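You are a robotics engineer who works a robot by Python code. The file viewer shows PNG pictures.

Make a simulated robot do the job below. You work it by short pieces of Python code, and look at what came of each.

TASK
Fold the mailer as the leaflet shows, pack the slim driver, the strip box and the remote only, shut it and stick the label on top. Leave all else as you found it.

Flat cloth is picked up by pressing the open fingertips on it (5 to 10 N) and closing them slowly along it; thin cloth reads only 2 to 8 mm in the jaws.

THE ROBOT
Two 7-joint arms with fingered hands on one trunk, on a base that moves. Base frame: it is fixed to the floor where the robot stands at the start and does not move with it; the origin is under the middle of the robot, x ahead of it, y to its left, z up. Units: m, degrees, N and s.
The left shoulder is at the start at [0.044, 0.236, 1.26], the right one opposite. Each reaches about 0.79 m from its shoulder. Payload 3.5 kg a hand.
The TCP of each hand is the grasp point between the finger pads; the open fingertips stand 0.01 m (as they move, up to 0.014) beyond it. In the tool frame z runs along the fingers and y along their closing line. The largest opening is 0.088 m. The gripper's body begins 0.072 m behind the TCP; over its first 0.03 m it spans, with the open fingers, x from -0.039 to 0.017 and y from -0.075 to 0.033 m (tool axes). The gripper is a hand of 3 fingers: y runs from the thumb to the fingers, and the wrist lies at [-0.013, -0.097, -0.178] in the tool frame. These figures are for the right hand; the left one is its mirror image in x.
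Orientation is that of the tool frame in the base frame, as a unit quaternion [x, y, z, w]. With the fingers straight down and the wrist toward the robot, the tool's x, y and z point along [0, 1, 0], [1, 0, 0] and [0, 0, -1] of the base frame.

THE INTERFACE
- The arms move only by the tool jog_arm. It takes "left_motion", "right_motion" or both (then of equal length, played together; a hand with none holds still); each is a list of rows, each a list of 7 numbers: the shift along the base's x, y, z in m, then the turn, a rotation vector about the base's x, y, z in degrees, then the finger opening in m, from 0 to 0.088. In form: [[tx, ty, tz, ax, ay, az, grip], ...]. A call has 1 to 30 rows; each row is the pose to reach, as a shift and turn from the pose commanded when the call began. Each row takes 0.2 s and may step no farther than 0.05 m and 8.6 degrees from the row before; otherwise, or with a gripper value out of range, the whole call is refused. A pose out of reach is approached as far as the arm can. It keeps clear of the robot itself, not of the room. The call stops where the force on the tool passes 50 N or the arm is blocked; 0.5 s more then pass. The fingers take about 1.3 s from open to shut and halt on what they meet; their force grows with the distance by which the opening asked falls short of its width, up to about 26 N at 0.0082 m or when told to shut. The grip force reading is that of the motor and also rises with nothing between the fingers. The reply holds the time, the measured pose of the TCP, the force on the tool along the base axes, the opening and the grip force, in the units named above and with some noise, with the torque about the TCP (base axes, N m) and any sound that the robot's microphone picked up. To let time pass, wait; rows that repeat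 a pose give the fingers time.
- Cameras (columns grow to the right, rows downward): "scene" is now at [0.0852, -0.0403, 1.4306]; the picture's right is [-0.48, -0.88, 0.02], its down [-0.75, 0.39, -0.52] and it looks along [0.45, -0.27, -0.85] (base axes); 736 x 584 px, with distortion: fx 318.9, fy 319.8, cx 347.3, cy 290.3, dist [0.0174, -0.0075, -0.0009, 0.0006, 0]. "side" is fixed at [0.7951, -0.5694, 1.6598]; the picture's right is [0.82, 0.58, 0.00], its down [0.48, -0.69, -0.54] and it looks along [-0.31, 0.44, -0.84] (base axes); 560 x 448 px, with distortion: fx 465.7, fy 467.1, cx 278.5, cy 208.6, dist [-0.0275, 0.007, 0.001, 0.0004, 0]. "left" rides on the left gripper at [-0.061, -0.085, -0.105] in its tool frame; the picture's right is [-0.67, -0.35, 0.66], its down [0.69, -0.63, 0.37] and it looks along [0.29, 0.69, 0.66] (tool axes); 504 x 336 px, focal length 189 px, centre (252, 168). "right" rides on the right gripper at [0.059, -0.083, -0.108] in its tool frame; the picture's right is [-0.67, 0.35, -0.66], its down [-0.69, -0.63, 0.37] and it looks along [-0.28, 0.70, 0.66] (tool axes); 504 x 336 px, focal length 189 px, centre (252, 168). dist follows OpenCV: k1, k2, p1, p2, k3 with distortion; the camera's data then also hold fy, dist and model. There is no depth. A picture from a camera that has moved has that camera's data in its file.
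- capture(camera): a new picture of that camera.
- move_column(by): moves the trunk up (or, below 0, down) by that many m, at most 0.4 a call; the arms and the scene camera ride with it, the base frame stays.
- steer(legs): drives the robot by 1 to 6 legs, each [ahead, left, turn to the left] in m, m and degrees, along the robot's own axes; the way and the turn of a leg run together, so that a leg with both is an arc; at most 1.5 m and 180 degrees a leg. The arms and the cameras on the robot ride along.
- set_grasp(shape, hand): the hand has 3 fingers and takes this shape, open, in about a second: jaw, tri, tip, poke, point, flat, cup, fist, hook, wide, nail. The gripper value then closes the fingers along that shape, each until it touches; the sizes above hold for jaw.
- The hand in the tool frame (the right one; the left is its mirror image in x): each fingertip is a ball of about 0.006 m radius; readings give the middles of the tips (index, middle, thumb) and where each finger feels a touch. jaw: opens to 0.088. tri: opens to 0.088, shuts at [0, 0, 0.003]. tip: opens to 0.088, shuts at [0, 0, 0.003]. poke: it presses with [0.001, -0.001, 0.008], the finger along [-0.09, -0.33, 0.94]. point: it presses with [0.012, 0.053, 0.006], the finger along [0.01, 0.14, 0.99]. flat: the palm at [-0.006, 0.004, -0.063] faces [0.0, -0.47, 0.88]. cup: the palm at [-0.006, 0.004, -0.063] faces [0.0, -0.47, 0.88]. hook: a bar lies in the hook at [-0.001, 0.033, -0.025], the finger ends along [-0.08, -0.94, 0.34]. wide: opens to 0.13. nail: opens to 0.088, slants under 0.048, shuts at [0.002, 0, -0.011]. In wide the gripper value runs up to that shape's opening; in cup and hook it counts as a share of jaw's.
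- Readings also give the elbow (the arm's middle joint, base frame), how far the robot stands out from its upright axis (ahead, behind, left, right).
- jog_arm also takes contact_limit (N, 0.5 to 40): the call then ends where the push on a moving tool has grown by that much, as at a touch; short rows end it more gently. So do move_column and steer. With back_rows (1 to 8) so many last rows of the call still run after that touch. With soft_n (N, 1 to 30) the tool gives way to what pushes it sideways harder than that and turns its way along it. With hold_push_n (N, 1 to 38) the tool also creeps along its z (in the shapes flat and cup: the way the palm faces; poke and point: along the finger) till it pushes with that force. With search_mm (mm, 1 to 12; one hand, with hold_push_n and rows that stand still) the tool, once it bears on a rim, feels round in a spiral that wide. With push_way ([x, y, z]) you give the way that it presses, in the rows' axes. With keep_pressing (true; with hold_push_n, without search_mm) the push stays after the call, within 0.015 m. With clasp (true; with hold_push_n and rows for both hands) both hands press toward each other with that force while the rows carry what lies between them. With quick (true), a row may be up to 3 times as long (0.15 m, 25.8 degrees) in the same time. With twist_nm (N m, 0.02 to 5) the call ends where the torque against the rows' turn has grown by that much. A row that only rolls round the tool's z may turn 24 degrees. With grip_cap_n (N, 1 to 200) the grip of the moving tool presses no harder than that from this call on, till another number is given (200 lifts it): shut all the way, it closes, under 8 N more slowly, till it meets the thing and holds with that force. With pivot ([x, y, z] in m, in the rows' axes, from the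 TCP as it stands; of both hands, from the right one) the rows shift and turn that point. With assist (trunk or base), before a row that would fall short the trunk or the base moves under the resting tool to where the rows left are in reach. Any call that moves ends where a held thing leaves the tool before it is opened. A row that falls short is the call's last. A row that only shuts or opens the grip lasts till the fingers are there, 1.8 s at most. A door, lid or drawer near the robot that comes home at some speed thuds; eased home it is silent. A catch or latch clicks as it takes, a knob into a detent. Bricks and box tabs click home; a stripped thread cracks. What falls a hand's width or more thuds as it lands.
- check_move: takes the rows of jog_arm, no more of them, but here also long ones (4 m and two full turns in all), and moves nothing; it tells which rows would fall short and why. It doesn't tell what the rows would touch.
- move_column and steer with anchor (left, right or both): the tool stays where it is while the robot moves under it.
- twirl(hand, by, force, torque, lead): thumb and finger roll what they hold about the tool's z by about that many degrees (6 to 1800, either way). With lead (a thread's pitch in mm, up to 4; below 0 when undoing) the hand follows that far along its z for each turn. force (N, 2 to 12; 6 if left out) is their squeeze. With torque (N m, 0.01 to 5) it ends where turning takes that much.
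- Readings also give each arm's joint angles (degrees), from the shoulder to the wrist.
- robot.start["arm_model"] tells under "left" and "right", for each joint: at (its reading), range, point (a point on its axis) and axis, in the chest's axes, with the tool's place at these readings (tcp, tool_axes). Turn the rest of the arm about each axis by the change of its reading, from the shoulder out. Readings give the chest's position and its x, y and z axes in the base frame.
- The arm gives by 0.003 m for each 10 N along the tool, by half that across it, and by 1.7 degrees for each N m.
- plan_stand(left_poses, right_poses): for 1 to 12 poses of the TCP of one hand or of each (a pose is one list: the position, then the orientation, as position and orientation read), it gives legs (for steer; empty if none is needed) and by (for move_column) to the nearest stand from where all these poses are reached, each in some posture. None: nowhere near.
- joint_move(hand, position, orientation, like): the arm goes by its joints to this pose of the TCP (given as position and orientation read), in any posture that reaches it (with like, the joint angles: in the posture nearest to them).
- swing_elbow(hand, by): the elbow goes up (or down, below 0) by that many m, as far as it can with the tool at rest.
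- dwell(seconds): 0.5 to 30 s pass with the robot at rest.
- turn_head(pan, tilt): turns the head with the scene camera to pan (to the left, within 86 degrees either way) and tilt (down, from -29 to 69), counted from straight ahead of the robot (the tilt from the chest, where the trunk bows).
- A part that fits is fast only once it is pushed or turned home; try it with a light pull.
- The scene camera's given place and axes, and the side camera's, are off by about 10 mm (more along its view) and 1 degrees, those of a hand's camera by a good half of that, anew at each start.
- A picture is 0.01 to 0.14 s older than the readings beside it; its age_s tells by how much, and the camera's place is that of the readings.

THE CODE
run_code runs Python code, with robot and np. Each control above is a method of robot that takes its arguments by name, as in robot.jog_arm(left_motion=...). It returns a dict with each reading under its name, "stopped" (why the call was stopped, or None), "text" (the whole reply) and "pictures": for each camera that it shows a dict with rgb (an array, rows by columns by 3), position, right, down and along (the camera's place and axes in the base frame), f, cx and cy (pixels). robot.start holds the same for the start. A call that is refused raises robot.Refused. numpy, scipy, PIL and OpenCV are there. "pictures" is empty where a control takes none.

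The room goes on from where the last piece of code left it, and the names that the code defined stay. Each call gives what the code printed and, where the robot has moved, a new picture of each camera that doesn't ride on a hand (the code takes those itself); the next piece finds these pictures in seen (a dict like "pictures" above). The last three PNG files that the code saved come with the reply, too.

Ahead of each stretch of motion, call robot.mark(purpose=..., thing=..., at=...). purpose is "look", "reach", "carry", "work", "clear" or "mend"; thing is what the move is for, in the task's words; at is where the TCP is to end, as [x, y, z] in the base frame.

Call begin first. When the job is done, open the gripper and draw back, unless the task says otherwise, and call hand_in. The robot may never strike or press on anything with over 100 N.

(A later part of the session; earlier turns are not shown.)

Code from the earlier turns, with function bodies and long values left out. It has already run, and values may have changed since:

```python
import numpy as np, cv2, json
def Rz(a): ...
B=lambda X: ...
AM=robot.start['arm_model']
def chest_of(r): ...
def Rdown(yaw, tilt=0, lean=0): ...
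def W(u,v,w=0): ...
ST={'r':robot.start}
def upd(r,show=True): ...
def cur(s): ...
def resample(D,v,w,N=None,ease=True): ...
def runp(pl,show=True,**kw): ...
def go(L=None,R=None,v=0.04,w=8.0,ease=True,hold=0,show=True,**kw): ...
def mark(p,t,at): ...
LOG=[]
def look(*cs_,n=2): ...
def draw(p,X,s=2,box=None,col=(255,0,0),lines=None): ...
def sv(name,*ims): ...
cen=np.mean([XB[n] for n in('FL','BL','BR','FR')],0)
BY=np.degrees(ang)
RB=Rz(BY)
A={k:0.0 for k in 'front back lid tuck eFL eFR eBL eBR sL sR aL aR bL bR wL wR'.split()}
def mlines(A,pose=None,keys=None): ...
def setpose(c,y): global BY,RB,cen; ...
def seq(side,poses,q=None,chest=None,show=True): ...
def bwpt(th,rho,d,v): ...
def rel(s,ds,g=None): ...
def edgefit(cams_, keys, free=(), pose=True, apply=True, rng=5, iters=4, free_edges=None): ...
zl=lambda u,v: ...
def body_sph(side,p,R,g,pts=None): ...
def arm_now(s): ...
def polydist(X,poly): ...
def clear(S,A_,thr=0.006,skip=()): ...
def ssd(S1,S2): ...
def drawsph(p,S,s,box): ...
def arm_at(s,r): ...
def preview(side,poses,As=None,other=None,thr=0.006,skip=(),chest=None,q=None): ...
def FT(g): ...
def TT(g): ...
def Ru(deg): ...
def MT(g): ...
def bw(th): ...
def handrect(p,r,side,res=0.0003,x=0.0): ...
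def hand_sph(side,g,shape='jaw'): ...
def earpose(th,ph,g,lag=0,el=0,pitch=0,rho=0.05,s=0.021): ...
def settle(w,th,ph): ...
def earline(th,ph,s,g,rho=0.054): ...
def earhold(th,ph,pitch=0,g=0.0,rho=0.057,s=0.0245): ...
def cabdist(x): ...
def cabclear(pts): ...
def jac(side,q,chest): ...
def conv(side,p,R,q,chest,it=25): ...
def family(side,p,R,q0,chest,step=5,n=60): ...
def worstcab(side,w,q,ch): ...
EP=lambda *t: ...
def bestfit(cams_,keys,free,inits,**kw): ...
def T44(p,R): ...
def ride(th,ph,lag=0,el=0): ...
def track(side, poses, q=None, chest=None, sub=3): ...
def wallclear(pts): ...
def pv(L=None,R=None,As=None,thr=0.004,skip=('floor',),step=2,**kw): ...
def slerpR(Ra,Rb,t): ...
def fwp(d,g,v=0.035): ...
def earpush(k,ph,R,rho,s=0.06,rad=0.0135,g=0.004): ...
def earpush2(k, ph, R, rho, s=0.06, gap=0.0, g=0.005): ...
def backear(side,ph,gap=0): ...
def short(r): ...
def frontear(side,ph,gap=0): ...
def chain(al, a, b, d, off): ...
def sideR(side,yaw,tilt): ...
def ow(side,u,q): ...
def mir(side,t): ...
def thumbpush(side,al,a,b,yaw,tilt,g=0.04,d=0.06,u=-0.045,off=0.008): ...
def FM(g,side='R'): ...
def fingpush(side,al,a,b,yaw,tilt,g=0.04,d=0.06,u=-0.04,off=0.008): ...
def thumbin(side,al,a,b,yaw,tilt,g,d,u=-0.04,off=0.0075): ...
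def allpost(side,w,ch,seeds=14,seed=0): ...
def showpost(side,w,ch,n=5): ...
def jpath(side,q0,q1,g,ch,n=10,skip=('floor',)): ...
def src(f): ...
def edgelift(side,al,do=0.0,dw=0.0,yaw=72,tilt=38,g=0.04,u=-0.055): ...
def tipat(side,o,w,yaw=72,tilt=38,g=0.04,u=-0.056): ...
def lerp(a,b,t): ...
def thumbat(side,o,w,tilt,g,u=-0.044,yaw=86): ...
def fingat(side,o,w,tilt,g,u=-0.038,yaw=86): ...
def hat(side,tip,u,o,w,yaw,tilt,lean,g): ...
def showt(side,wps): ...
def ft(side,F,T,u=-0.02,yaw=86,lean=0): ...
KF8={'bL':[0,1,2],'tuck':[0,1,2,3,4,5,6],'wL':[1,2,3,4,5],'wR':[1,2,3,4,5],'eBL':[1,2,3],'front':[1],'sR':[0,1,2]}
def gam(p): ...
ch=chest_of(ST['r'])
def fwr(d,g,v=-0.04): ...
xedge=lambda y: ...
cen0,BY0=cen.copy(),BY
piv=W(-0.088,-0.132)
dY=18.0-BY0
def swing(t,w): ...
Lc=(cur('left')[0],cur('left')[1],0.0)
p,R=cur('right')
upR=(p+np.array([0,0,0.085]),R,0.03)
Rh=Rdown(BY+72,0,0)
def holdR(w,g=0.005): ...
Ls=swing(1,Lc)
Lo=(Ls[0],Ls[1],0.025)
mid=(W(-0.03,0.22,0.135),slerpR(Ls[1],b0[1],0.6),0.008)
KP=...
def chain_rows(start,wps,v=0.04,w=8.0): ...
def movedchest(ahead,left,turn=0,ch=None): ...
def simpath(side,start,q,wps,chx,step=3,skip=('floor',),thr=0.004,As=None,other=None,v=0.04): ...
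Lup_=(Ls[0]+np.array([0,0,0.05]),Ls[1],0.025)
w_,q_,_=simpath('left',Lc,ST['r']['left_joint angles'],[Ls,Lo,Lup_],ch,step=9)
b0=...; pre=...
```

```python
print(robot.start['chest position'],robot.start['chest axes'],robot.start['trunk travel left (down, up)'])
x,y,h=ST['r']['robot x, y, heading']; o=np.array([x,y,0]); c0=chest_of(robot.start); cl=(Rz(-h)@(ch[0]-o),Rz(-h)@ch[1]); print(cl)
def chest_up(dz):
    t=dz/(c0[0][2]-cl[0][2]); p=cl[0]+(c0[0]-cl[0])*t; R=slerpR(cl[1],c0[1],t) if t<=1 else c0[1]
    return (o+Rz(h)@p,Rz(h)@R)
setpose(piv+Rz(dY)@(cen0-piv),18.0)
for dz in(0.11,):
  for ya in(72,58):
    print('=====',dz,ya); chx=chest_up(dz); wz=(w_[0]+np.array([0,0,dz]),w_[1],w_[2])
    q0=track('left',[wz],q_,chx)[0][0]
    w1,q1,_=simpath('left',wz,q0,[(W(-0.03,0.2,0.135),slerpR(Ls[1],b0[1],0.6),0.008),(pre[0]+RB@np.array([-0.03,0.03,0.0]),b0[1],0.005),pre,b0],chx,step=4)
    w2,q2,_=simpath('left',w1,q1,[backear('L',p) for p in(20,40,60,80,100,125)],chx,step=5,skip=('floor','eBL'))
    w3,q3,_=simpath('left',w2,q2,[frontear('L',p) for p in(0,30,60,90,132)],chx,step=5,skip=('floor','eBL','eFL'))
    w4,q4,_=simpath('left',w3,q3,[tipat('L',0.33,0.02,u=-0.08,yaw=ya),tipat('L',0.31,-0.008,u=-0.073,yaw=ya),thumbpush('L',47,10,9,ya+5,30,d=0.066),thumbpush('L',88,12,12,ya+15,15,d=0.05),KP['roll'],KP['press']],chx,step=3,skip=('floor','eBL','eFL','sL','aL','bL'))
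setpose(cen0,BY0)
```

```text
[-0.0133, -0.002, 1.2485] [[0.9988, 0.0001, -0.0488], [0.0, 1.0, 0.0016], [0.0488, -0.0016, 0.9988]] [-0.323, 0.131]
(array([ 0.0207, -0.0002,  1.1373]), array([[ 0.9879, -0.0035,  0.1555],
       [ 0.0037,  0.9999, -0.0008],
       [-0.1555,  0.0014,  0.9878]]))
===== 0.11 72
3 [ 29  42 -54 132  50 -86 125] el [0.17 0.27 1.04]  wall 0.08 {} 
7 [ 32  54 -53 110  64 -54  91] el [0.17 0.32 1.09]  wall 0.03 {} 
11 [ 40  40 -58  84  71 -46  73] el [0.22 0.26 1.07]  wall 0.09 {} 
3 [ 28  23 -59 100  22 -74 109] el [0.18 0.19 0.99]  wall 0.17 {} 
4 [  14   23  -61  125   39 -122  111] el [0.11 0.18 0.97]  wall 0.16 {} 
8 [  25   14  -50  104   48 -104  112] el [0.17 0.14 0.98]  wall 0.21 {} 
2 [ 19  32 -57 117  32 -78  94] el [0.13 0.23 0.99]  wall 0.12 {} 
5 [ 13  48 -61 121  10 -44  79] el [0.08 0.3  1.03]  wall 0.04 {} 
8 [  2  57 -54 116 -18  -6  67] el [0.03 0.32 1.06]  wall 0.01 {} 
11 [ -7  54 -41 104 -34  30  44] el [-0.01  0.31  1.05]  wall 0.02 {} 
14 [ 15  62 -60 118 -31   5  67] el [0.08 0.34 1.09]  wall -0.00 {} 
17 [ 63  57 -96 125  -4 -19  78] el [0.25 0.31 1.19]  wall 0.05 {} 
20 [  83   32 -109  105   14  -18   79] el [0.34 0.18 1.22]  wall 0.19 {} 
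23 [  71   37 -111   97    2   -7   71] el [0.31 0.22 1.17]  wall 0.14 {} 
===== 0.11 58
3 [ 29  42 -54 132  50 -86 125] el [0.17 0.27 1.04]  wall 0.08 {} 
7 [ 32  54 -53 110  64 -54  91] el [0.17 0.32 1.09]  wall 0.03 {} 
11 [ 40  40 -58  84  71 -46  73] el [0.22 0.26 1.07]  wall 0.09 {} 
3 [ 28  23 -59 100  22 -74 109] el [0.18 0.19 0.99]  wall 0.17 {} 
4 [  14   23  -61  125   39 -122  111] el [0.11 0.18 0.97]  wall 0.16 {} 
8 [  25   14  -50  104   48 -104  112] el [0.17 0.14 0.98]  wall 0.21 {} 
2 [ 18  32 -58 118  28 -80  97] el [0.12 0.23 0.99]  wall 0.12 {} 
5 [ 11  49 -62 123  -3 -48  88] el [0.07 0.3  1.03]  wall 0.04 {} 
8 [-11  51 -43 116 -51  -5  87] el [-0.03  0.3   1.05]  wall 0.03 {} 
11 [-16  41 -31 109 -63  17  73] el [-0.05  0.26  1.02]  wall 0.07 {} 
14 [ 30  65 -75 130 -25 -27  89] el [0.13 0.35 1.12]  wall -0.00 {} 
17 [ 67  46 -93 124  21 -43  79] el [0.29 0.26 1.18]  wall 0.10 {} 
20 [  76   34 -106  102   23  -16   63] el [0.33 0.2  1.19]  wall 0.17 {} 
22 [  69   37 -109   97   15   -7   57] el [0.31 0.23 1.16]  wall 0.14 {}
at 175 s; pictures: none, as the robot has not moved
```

```python
import time,itertools
def tp(side,al,a,b,d,u,yaw,tilt,lean,g,off=0.008):
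    q=chain(al,a,b,d,off); return hat(side,'T',u,q[0],q[1],yaw,tilt,lean,g)
def margins(side,start,q,wps,chx):
    rows=chain_rows(start,wps,0.04); tr=track(side,rows,q,chx); lo,hi=np.array(AM[side]['range']).T
    Q=np.array([t[0] for t in tr]); jm=np.minimum(Q-lo,hi-Q).min(); miss=max(t[2] for t in tr)
    wl=min(wallclear(t[1]) for t in tr); dq=np.abs(np.diff(Q,axis=0)).max() if len(Q)>1 else 0
    tb=min(min([x[2]-0.05-0.7805 for x in [t[1][3]*(1-s)+t[1][5]*s for s in np.linspace(0,1,5)] if x[0]>xedge(x[1])-0.05] or [1]) for t in tr)
    return rows[-1],Q[-1],dict(jm=round(jm),miss=round(miss,3),wall=round(wl,3),dq=round(dq),tb=round(tb,3))
setpose(piv+Rz(dY)@(cen0-piv),18.0); t0=time.time()
for sh in[(-0.06,-0.02,0),(-0.09,-0.02,0),(-0.05,-0.02,10),(-0.09,-0.02,10)]:
    chx,mv=movedchest(*sh); print('==',sh)
    w1,q1,m=margins('left',mv(w_),q_,[(W(-0.03,0.2,0.115),slerpR(Ls[1],b0[1],0.6),0.008),(pre[0]+RB@np.array([-0.03,0.03,0.0]),b0[1],0.005),pre,b0]+[backear('L',p) for p in(20,40,60,80,100,125)]+[frontear('L',p) for p in(0,30,60,90,132)],chx); print(m,q1.round())
    for ya,le in[(72,0),(72,20),(55,0),(55,20),(45,10)]:
        wps=[hat('L','T',-0.08,0.33,0.02,ya,38,le,0.04),hat('L','T',-0.073,0.31,-0.008,ya,38,le,0.04),tp('L',47,10,9,0.066,-0.055,ya+5,30,le,0.04),tp('L',88,12,12,0.05,-0.04,ya*0.5+42,15,le/2,0.04),KP['roll'],KP['press']]
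        print('   ',ya,le,margins('left',w1,q1,wps,chx)[2])
setpose(cen0,BY0); print(time.time()-t0)
```

```text
== (-0.06, -0.02, 0)
{'jm': 0, 'miss': 0.0, 'wall': np.float64(0.073), 'dq': 20, 'tb': np.float64(0.114)} [  28.   -6.  -23.  114.   58. -143.  109.]
    72 0 {'jm': 7, 'miss': 0.0, 'wall': np.float64(-0.025), 'dq': 32, 'tb': np.float64(0.14)}
    72 20 {'jm': 13, 'miss': 0.0, 'wall': np.float64(0.081), 'dq': 16, 'tb': np.float64(0.044)}
    55 0 {'jm': 0, 'miss': 0.0, 'wall': np.float64(0.003), 'dq': 17, 'tb': np.float64(0.137)}
    55 20 {'jm': 10, 'miss': 0.0, 'wall': np.float64(0.024), 'dq': 30, 'tb': np.float64(0.133)}
    45 10 {'jm': 1, 'miss': 0.0, 'wall': np.float64(0.011), 'dq': 19, 'tb': np.float64(0.14)}
== (-0.09, -0.02, 0)
{'jm': 0, 'miss': 0.0, 'wall': np.float64(0.083), 'dq': 25, 'tb': np.float64(0.127)} [  41.   13.  -34.  108.   71. -129.  120.]
    72 0 {'jm': 13, 'miss': 0.0, 'wall': np.float64(-0.02), 'dq': 20, 'tb': np.float64(0.14)}
    72 20 {'jm': 18, 'miss': 0.0, 'wall': np.float64(0.056), 'dq': 20, 'tb': np.float64(0.044)}
    55 0 {'jm': 5, 'miss': 0.0, 'wall': np.float64(0.001), 'dq': 16, 'tb': np.float64(0.14)}
    55 20 {'jm': 15, 'miss': 0.0, 'wall': np.float64(0.004), 'dq': 49, 'tb': np.float64(0.14)}
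    45 10 {'jm': 6, 'miss': 0.0, 'wall': np.float64(0.005), 'dq': 17, 'tb': np.float64(0.14)}
== (-0.05, -0.02, 10)
{'jm': 0, 'miss': 0.0, 'wall': np.float64(0.087), 'dq': 22, 'tb': np.float64(0.125)} [  36.   -4.  -35.  106.   62. -135.  111.]
    72 0 {'jm': 13, 'miss': 0.0, 'wall': np.float64(-0.006), 'dq': 44, 'tb': np.float64(0.14)}
    72 20 {'jm': 19, 'miss': 0.0, 'wall': np.float64(0.078), 'dq': 17, 'tb': np.float64(0.044)}
    55 0 {'jm': 5, 'miss': 0.0, 'wall': np.float64(-0.003), 'dq': 17, 'tb': np.float64(0.14)}
    55 20 {'jm': 15, 'miss': 0.0, 'wall': np.float64(0.025), 'dq': 31, 'tb': np.float64(0.139)}
    45 10 {'jm': 6, 'miss': 0.0, 'wall': np.float64(0.006), 'dq': 18, 'tb': np.float64(0.14)}
== (-0.09, -0.02, 10)
{'jm': 9, 'miss': 0.0, 'wall': np.float64(0.1), 'dq': 20, 'tb': np.float64(0.13)} [  47.    4.  -38.   98.   67. -123.  111.]
    72 0 {'jm': 20, 'miss': 0.0, 'wall': np.float64(0.0), 'dq': 34, 'tb': np.float64(0.14)}
    72 20 {'jm': 27, 'miss': 0.0, 'wall': np.float64(0.081), 'dq': 17, 'tb': np.float64(0.044)}
    55 0 {'jm': 13, 'miss': 0.0, 'wall': np.float64(-0.002), 'dq': 17, 'tb': np.float64(0.14)}
    55 20 {'jm': 22, 'miss': 0.0, 'wall': np.float64(0.034), 'dq': 30, 'tb': np.float64(0.14)}
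    45 10 {'jm': 14, 'miss': 0.0, 'wall': np.float64(0.007), 'dq': 18, 'tb': np.float64(0.14)}
5.577879190444946
at 175 s; pictures: none, as the robot has not moved
```

```python
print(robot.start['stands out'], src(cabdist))
c=look('side','scene',n=4)
x,y,h=ST['r']['robot x, y, heading']
def foot(x,y,h,z,a=0.25,b=0.25): return [np.array([x,y,z])+Rz(h)@np.array(p) for p in[(a,b,0),(a,-b,0),(-a,-b,0),(-a,b,0),(a,b,0)]]
cab=[np.array([0.183,-0.4875,0.947]),np.array([0.183,-0.4875,0]),np.array([-0.3,-0.535,0])]
sv('a.png',draw(gam(c['side']),None,4,(0,60,260,400),lines=[foot(x,y,h,0.1),cab]))
L0_=[L_ for L_ in LOG if 'side' in L_[1]][0]
sv('b.png',draw(gam(L0_[1]['side']),None,3,(0,0,330,400),lines=[foot(*L0_[0]['robot x, y, heading'],0.1),cab]))
```

```text
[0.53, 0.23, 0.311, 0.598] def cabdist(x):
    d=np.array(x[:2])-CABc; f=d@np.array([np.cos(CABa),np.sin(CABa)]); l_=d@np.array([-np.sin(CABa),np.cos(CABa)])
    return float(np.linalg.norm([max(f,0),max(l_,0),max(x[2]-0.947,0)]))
at 175 s; pictures: a.png, b.png
```

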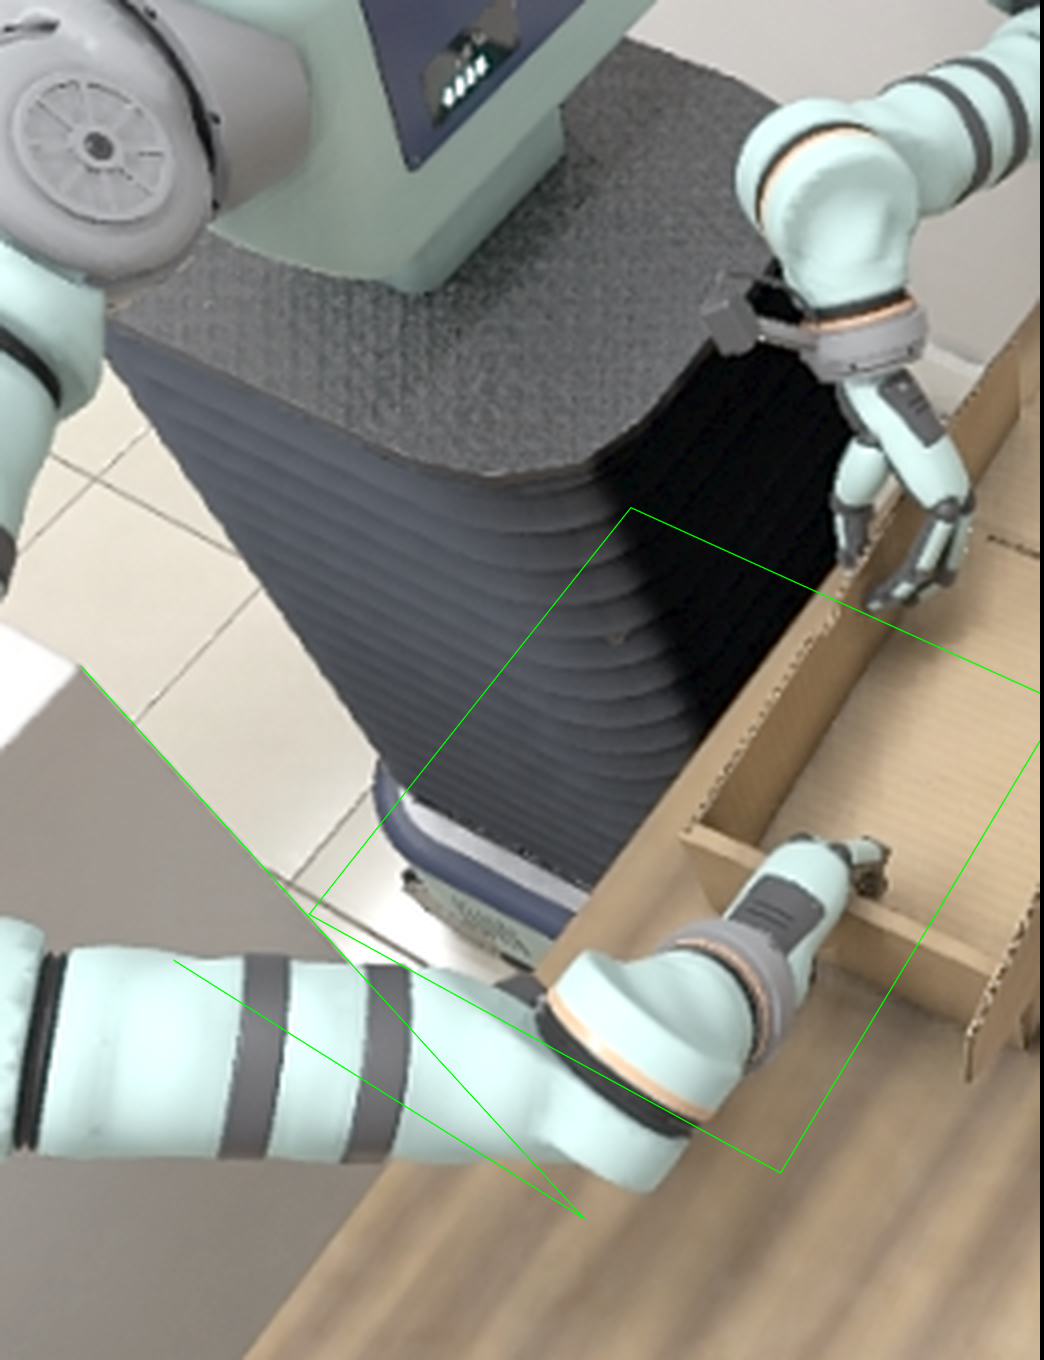

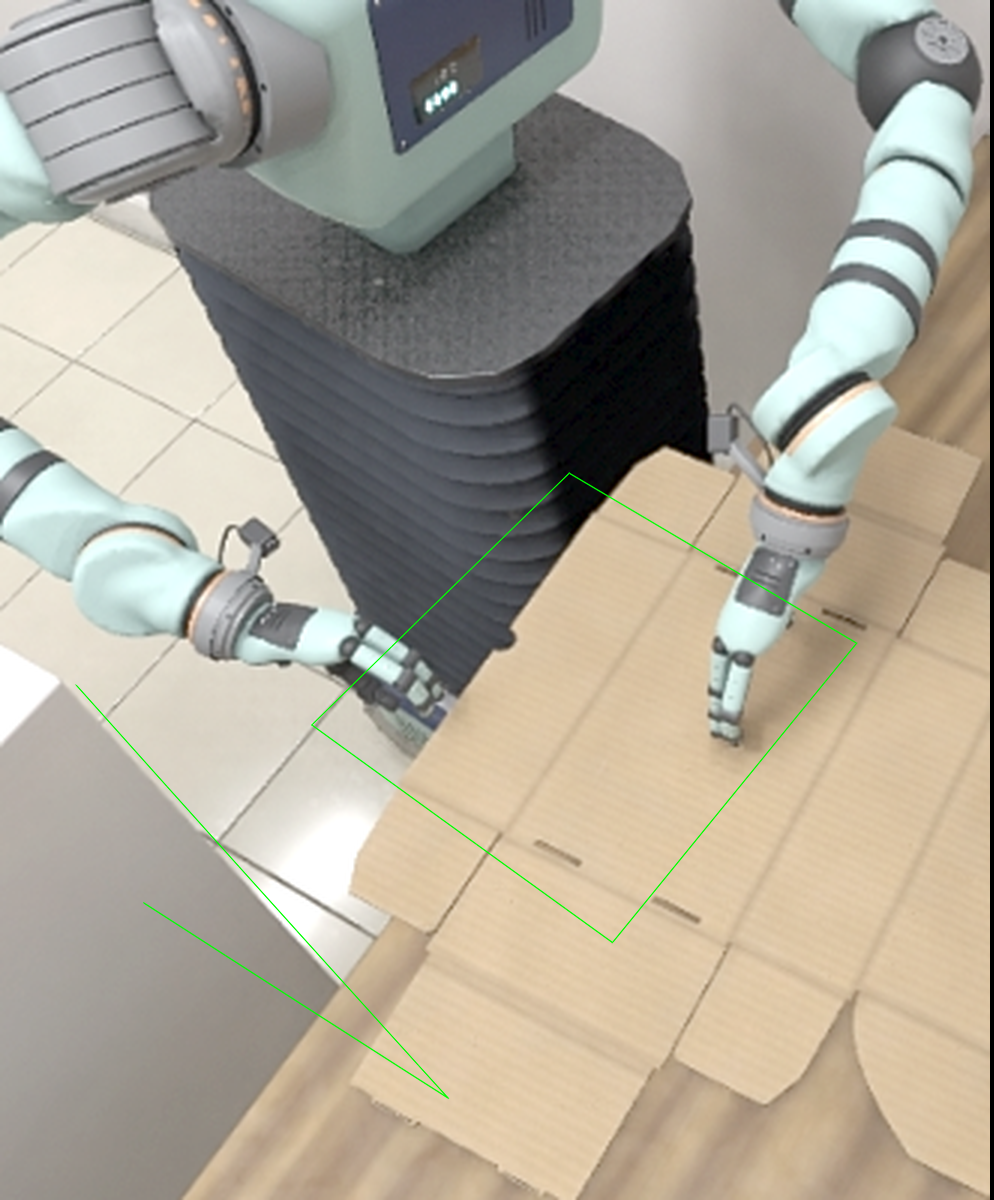

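```python
p,R=cur('right')
Rrows=[(p+np.array([0,0,z]),R,0.03) for z in(0.012,0.036,0.062,0.082,0.09)]
Rend=(p+np.array([0.03,0.01,0.1]),Rdown(BY+85,5,0),0.005)
Rrows+=[lerp(Rrows[-1],Rend,t) for t in(0.3,0.6,0.85,1,1,1,1,1,1)]
Lrows=[Lc]*3+[swing(t,Lc) for t in(0.08,0.28,0.52,0.76,0.94,1.0)]+[(Ls[0],Ls[1],0.012),(Ls[0]+np.array([0,0,0.004]),Ls[1],0.025)]+[(Ls[0]+np.array([0,0,z]),Ls[1],0.025) for z in(0.022,0.043,0.053)]
print(len(Lrows),len(Rrows))
mark('carry','the mailer',Ls[0])
r=runp({'left':Lrows[:9],'right':Rrows[:9]},show=False); short(r)
mark('clear','the mailer',Lrows[-1][0])
r=runp({'left':Lrows[9:],'right':Rrows[9:]}); short(r)
setpose(piv+Rz(dY)@(cen0-piv),18.0)
c=look('scene','side',n=3)
bestfit([c['scene'],c['side']],{**KF8,'eFL':[1,2,3]},('front','back','sR'),[dict(back=85,sR=88,front=f) for f in(84,88,92)],rng=5)
print(W(-0.0805,0.3125),xedge(W(-0.0805,0.3125)[1]))
sv('a.png',draw(c['scene'],None,3,(150,40,500,380),lines=mlines(A)))
```

```text
14 14
t 178.3 stopped: None
  l p [ 0.3689 -0.217   0.8913] box [-0.1091  0.0309  0.1088] F [1.0, -0.9, -0.5] M [0.01, 0.02, 0.02] w 0.0242 gf 0.0 
     q [39.6, 7.1, -59.4, 130.4, 52.7, -132.0, 151.8] el [0.2425, 0.1026, 0.8778]
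  r p [ 0.5181 -0.3533  0.9117] box [ 0.0153 -0.1283  0.1292] F [-0.2, 0.1, 0.0] M [0.01, 0.03, 0.01] w 0.0048 gf 0.0 
     q [62.6, 86.5, -63.7, 107.5, -67.5, 62.7, 94.6] el [0.3161, -0.634, 1.1539]
  > left joints allow a turn about the tool's z of: [310.0, -10.0]
  > right joints allow a turn about the tool's z of: [30.0, -300.0]
  > stops so far: 1
edgefit cen [ 0.4621 -0.2194  0.7825] yaw 15.08 {'front': 87.9, 'back': 85.5, 'sR': 85.2} n 185 med 0.48
[0.3031 0.0614 0.7825] 0.315478276916045
at 178 s; pictures: scene, side, a.png
```

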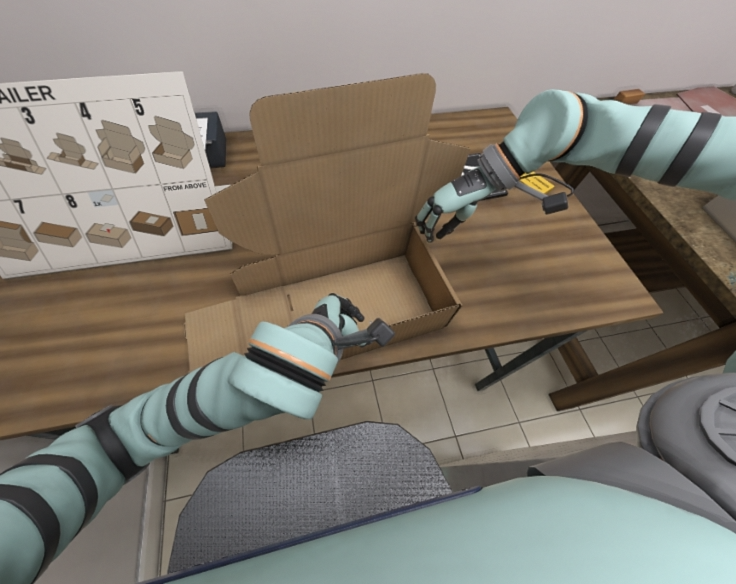

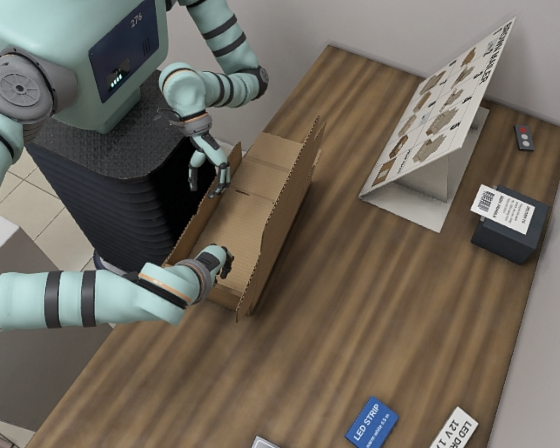

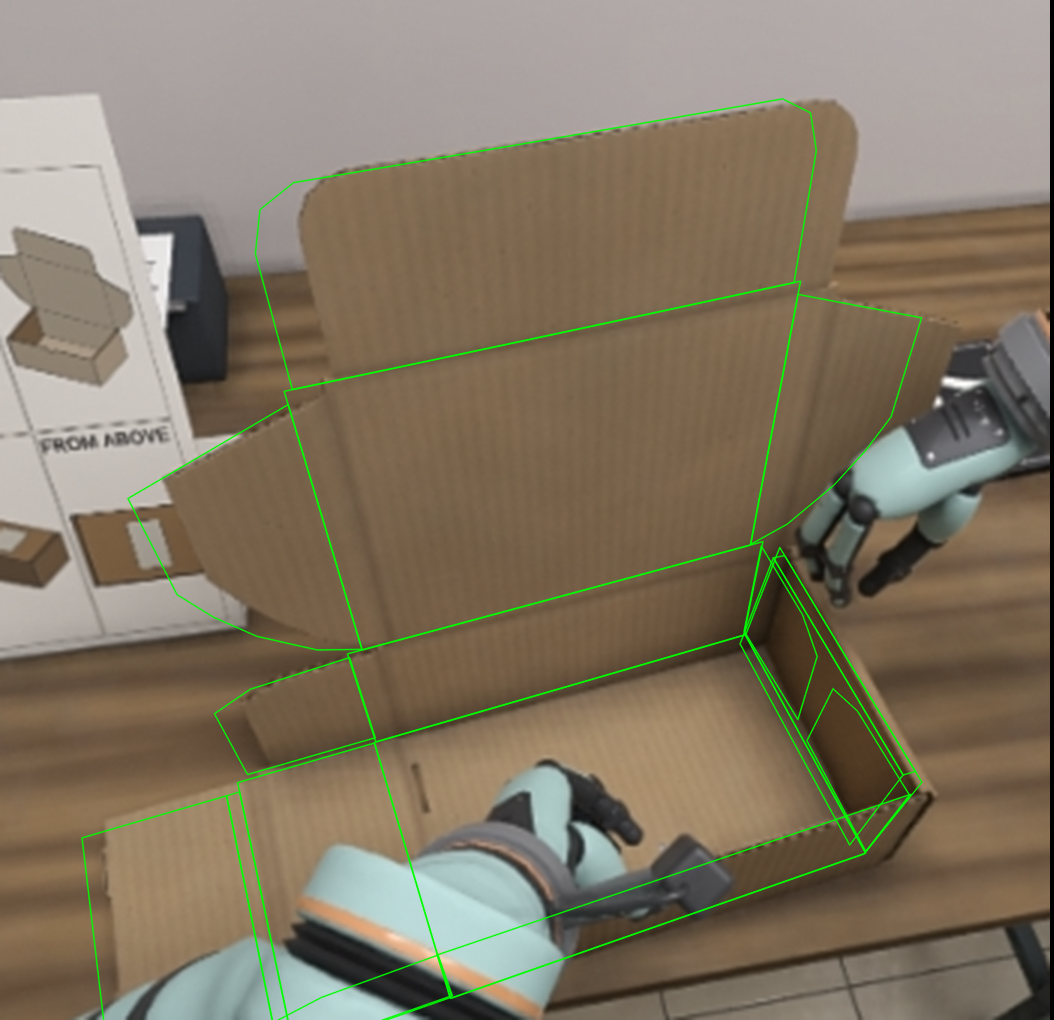

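```python
def posefit(cams_,keys,free,dus=(-0.008,0,0.008),dvs=(-0.015,0,0.015),dys=(0,),ini={},rng=5):
    import io,contextlib
    c0_,y0_=cen.copy(),BY; out=[]
    for du in dus:
        for dv in dvs:
            for dy in dys:
                A0=dict(A);A.update(ini); setpose(c0_+Rz(y0_)@np.array([du,dv,0]),y0_+dy); b=io.StringIO()
                with contextlib.redirect_stdout(b): a,ps_=edgefit(cams_,keys,free=free,apply=False,rng=rng)
                s_=b.getvalue(); n=int(s_.split(' n ')[1].split()[0]); med=float(s_.split('med')[1]); out.append((n/(0.3+med),a,ps_,s_)); A.update(A0)
    out.sort(key=lambda x:-x[0]); print(out[0][3].strip()); A.update(out[0][1]); setpose(*out[0][2])
KF9={**KF8,'eFL':[1,2,3]}
posefit([c['scene'],c['side']],KF9,('front','back','sR'),dvs=(-0.02,-0.014,-0.008),ini=dict(sR=88))
print(W(-0.0805,0.3125),xedge(W(-0.0805,0.3125)[1]))
sv('a.png',draw(c['scene'],None,3,(150,40,500,380),lines=mlines(A)),draw(c['side'],None,4,(140,100,360,340),lines=mlines(A)))
```

```text
edgefit cen [ 0.4599 -0.2308  0.7825] yaw 12.52 {'front': 90.7, 'back': 85.1, 'sR': 92.6} n 334 med 0.35
[0.3136 0.0568 0.7825] 0.3159326363235669
at 178 s; pictures: a.png
```

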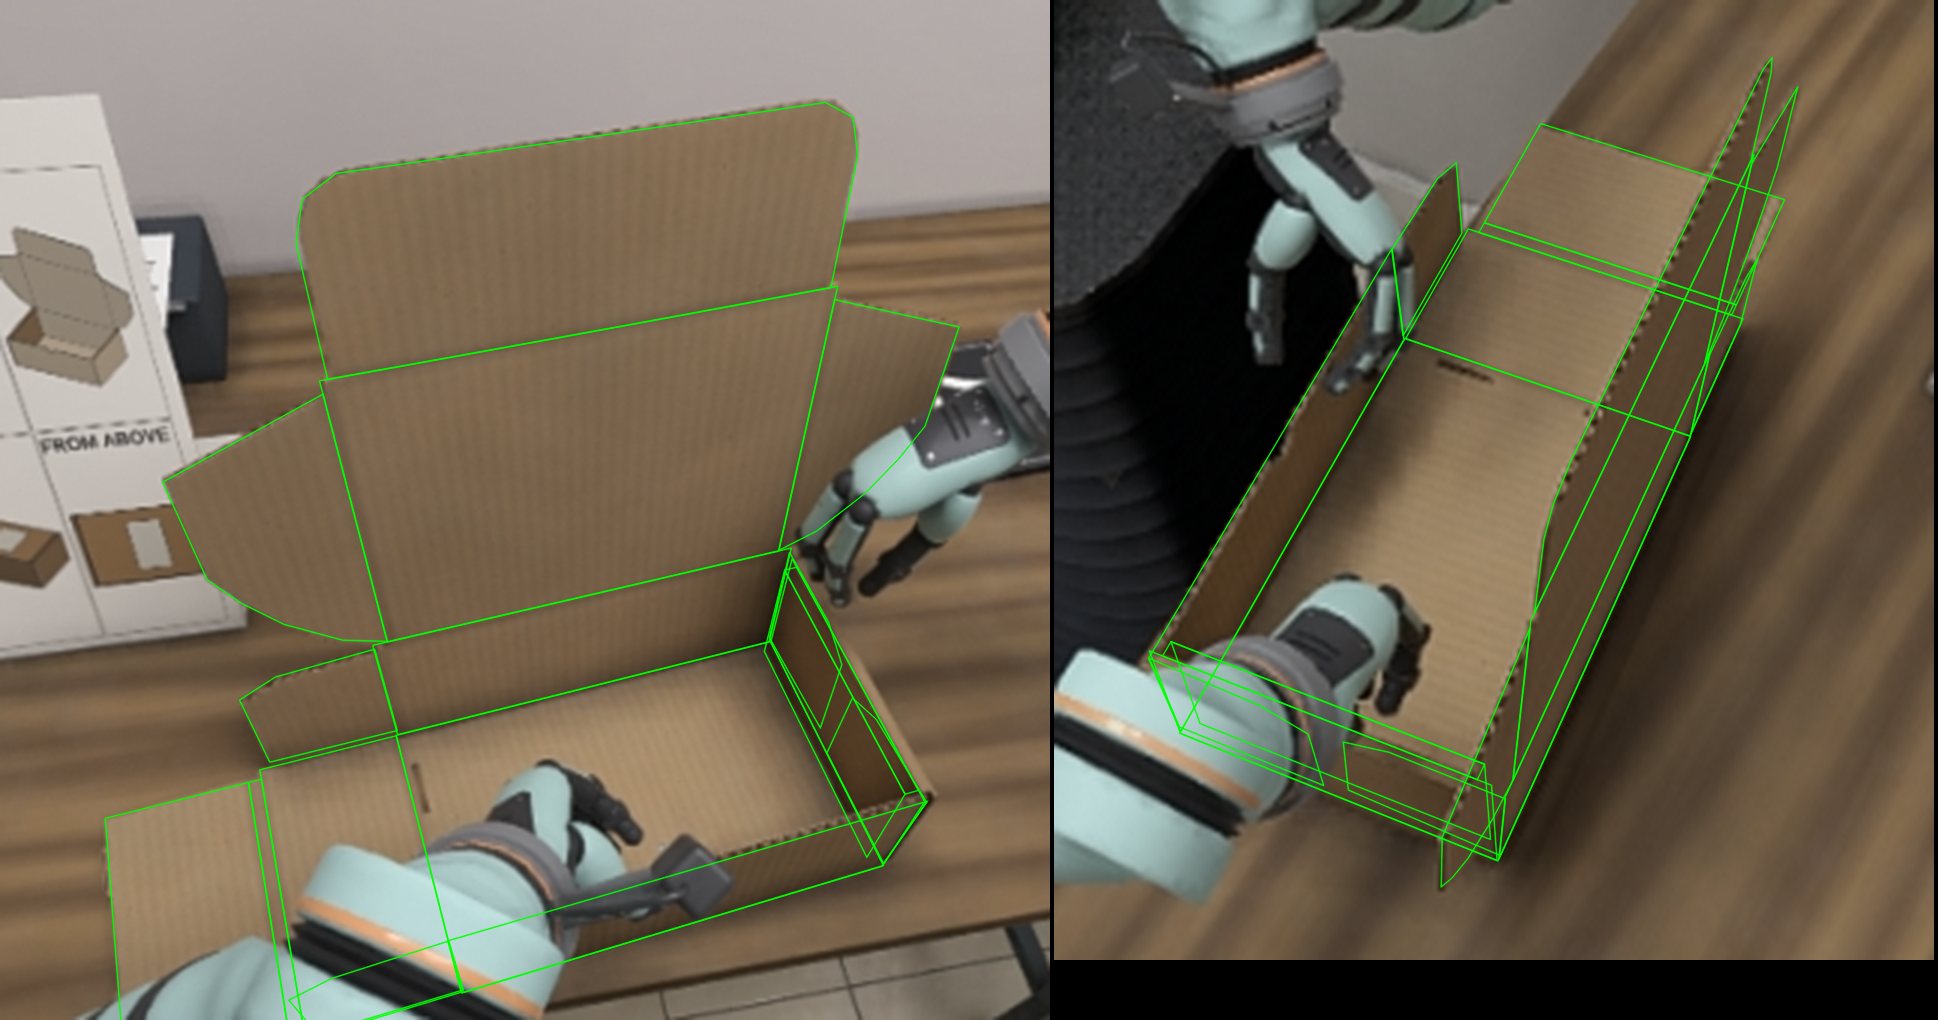

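```python
A['sR']=88.5
chx,mv=movedchest(-0.09,-0.02,10)
pL=mv((*cur('left'),0))[0]
mark('reach','left ears of the mailer',pL)
r=robot.steer(legs=[[-0.09,-0.02,10]]); upd(r); short(r); print(r['robot x, y, heading'])
c=look('scene','side',n=3)
edgefit([c['scene'],c['side']],KF9,free=('front','back'),rng=3)
sv('a.png',draw(c['scene'],None,2,None,lines=mlines(A)))
```

```text
t 180.0 stopped: None
  l p [ 0.2926 -0.1984  0.8902] box [-0.1563  0.0679  0.1077] F [-0.5, -0.4, -0.3] M [0.04, -0.01, -0.02] w 0.0239 gf 0.1 
     q [39.6, 7.2, -59.5, 130.3, 52.5, -131.7, 151.7] el [0.1123, 0.0947, 0.8774]
  r p [ 0.4611 -0.3086  0.912 ] box [-0.0157 -0.0762  0.1295] F [0.1, -0.4, 0.0] M [-0.02, 0.02, -0.03] w 0.0048 gf 0.0 
     q [62.6, 86.4, -63.7, 107.3, -67.4, 62.8, 94.5] el [0.3131, -0.6195, 1.152]
  > stops so far: 1
[-0.0382, -0.1927, 17.8]
edgefit cen [ 0.4591 -0.2319  0.7825] yaw 12.64 {'front': 92.8, 'back': 84.9} n 396 med 0.42
at 180 s; pictures: scene, side, a.png
```

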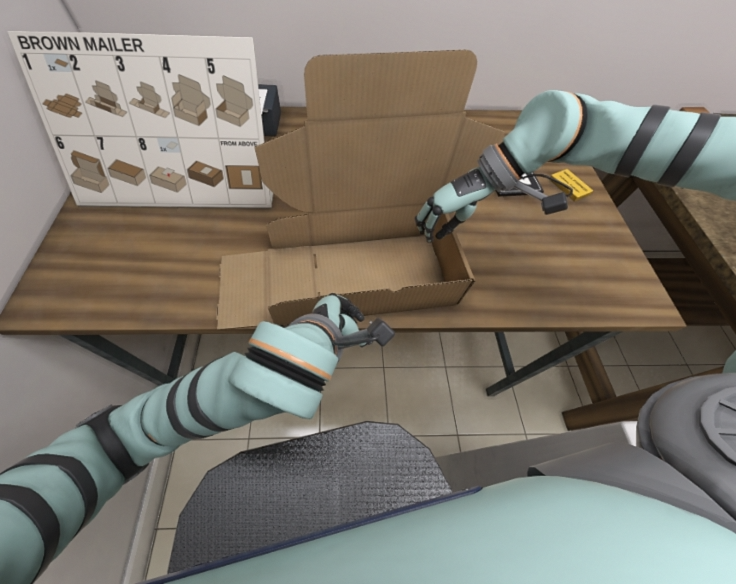

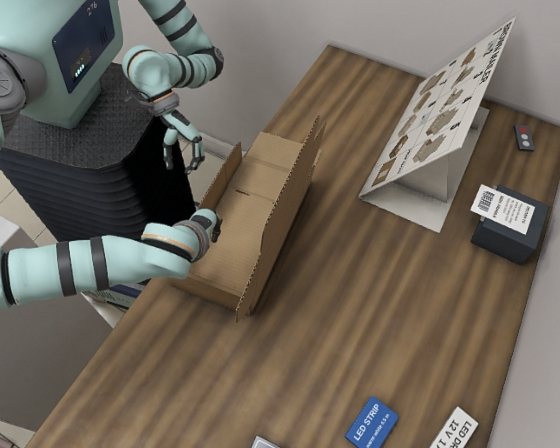

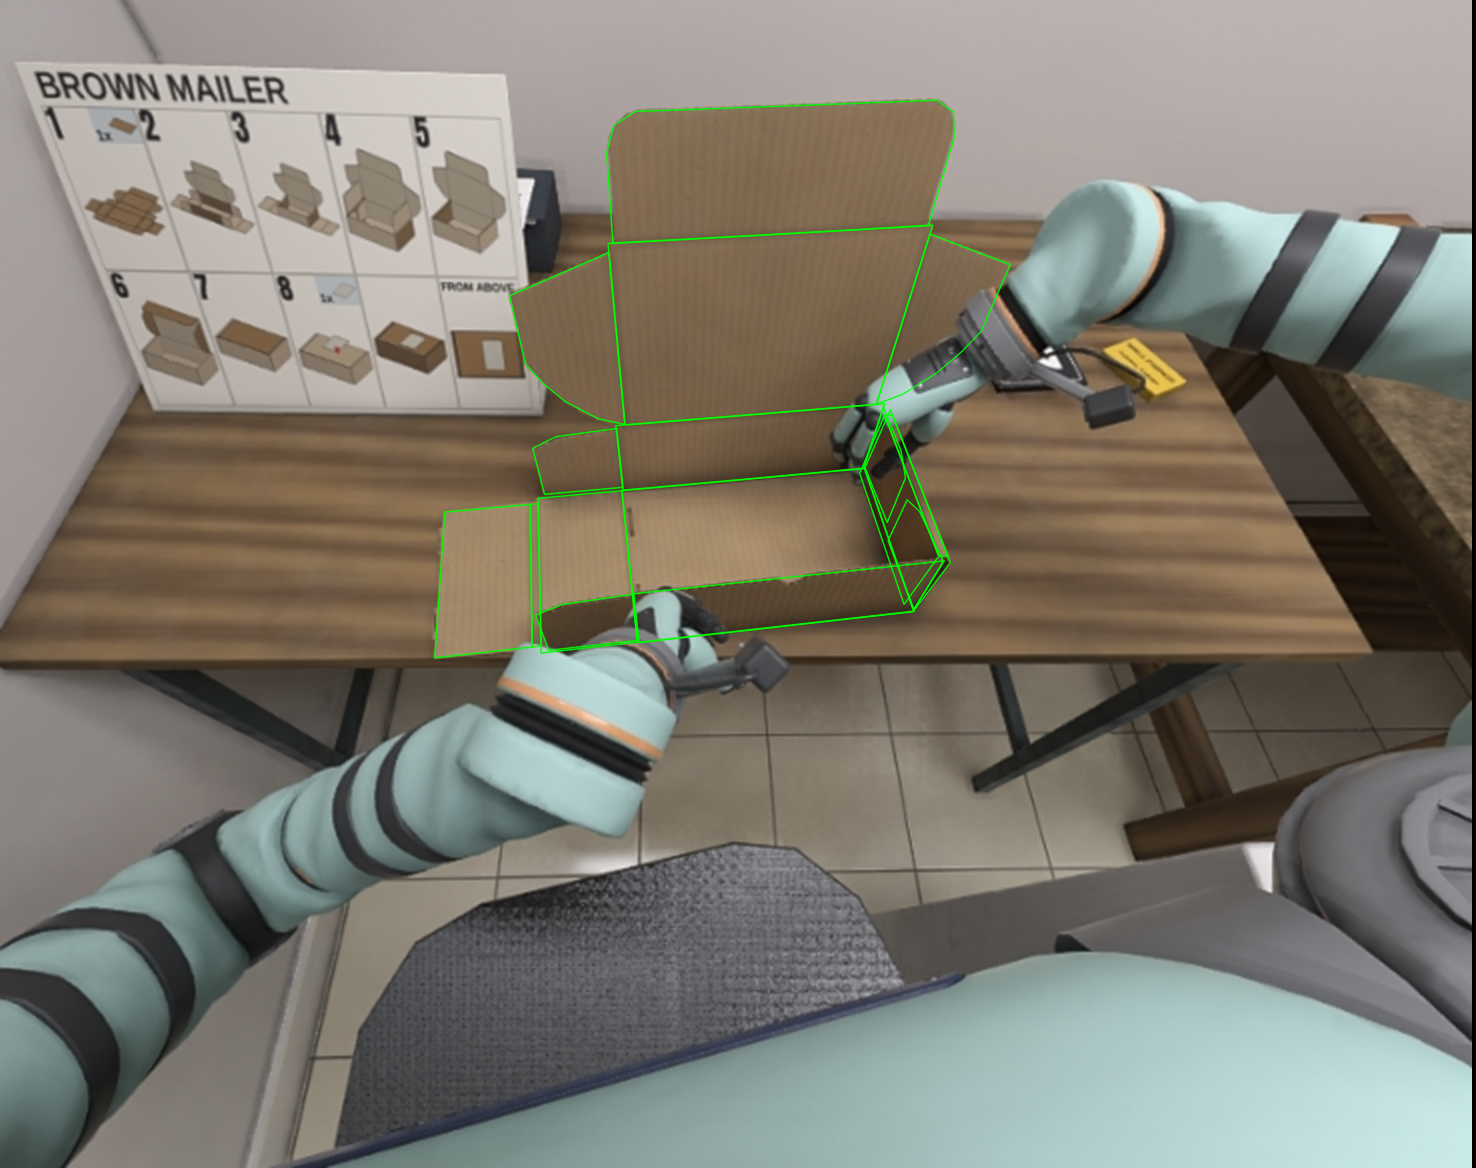

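```python
A['front']=91
Rh=Rdown(BY+74,0,0)
b0=backear('L',0,0.006); pre=(b0[0]-b0[1][:,2]*0.045,b0[1],0.005)
Lw=[(W(-0.06,0.19,0.125),slerpR(cur('left')[1],b0[1],0.45),0.008),(W(0.06,0.262,0.095),slerpR(cur('left')[1],b0[1],0.9),0.005),pre,b0]
Rw=[(W(-0.002,-0.05,0.075),slerpR(cur('right')[1],Rh,0.7),0.005),(W(0.003,-0.045,0.017),Rh,0.005)]
_=pv(L=Lw,R=Rw,step=1,thr=0.012)
```

```text
0 | l [  41   11  -56  130   55 -127  147] el[0.12 0.12 0.88]  wall 0.23 {} | r [ 62  86 -64 107 -68  62  96] el[ 0.31 -0.62  1.15]  cab 0.135 {} 
1 | l [  43   18  -50  131   60 -120  139] el[0.12 0.16 0.9 ]  wall 0.19 {} | r [ 62  85 -65 107 -69  59 100] el[ 0.32 -0.62  1.14]  cab 0.134 {} 
2 | l [  43   24  -44  130   66 -112  130] el[0.11 0.19 0.91]  wall 0.16 {} | r [ 62  84 -66 107 -71  56 104] el[ 0.32 -0.61  1.14]  cab 0.132 {} 
3 | l [  43   29  -38  127   72 -106  120] el[0.11 0.21 0.92]  wall 0.13 {} | r [ 62  83 -67 108 -73  53 108] el[ 0.32 -0.61  1.14]  cab 0.131 {} 
4 | l [  44   32  -34  121   76 -100  108] el[0.1  0.23 0.93]  wall 0.12 {} | r [ 62  82 -68 108 -76  51 113] el[ 0.32 -0.61  1.13]  cab 0.129 {} 
5 | l [ 45  33 -31 112  80 -95  96] el[0.11 0.23 0.94]  wall 0.11 {} | r [ 62  81 -69 108 -78  48 118] el[ 0.33 -0.6   1.13]  cab 0.128 {} 
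6 | l [ 47  32 -28 102  85 -92  84] el[0.12 0.23 0.95]  wall 0.11 {} | r [ 62  80 -70 108 -80  46 120] el[ 0.33 -0.6   1.12]  cab 0.126 {} 
7 | l [ 50  31 -27  90  89 -91  72] el[0.13 0.23 0.96]  wall 0.12 {} | r [ 61  79 -71 107 -81  45 122] el[ 0.33 -0.6   1.12]  cab 0.124 {} 
8 | l [ 55  26 -27  78  88 -89  65] el[0.16 0.2  0.97]  wall 0.15 {} | r [ 61  78 -72 106 -83  43 124] el[ 0.33 -0.6   1.11]  cab 0.122 {} 
9 | l [ 62  21 -27  63  87 -86  57] el[0.19 0.17 0.98]  wall 0.18 {} | r [ 60  77 -73 106 -84  42 126] el[ 0.33 -0.59  1.11]  cab 0.119 {} 
10 | l [ 62  17 -28  59  84 -82  54] el[0.2  0.16 0.98]  wall 0.20 {} | r [ 60  75 -73 105 -86  40 128] el[ 0.34 -0.59  1.1 ]  cab 0.117 {} 
11 | l [ 60  16 -29  59  82 -80  54] el[0.2  0.15 0.97]  wall 0.20 {'eBL:thT': 9, 'eBL:th': 7} | r [ 59  75 -74 105 -87  39 129] el[ 0.34 -0.59  1.1 ]  cab 0.116 {'table:idxT': 9, 'table:midT': 9, 'table:thT': 9}
at 180 s; pictures: none, as the robot has not moved
```

```python
mark('reach','left back ear of the mailer',b0[0])
r=go(L=Lw,R=Rw,show=False); short(r)
push=(b0[0]+RB@np.array([-0.034,-0.002,0]),Rz(3)@b0[1],0.005)
mark('work','left back ear of the mailer',push[0])
r=go(L=[push],v=0.011); short(r)
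c=look('scene','side','left',n=3)
c_,y_=cen.copy(),BY; pv_=W(0.04,-0.125); setpose(pv_+Rz(3.5)@(c_-pv_),y_+3.5)
posefit([c['scene'],c['side']],KF9,('front','back','eBL'),dus=(-0.005,0,0.005),dvs=(-0.005,0.005),dys=(-1.5,0,1.5),ini=dict(eBL=6))
X=W(-0.0805,0.3125); print(X,xedge(X[1])-X[0])
sv('a.png',draw(c['scene'],None,3,(150,40,520,380),lines=mlines(A)),draw(c['side'],None,4,(140,100,360,340),lines=mlines(A)))
```

```text
t 185.0 stopped: None
  l p [ 0.4998 -0.0249  0.8254] box [0.085  0.1931 0.0429] F [0.2, 0.8, -0.7] M [0.01, 0.03, -0.02] w 0.0045 gf 0.0 
     q [52.9, 20.1, -30.9, 76.3, 78.6, -82.2, 66.7] el [0.1659, 0.1726, 0.943]
  r p [ 0.47   -0.2745  0.8   ] box [ 0.0013 -0.0439  0.0175] F [0.1, 0.6, 0.0] M [-0.03, -0.03, -0.03] w 0.0048 gf 0.0 
     q [59.0, 75.4, -73.4, 106.4, -88.8, 38.9, 131.3] el [0.3367, -0.5956, 1.0985]
  > left joints allow a turn about the tool's z of: [70.0, -80.0]
  > stops so far: 1
edgefit cen [ 0.4523 -0.2367  0.7825] yaw 16.26 {'front': 92.9, 'back': 84.8, 'eBL': 1.4} n 379 med 0.47
[0.2875 0.0407 0.7825] 0.029984132485204484
at 185 s; pictures: scene, side, a.png
```

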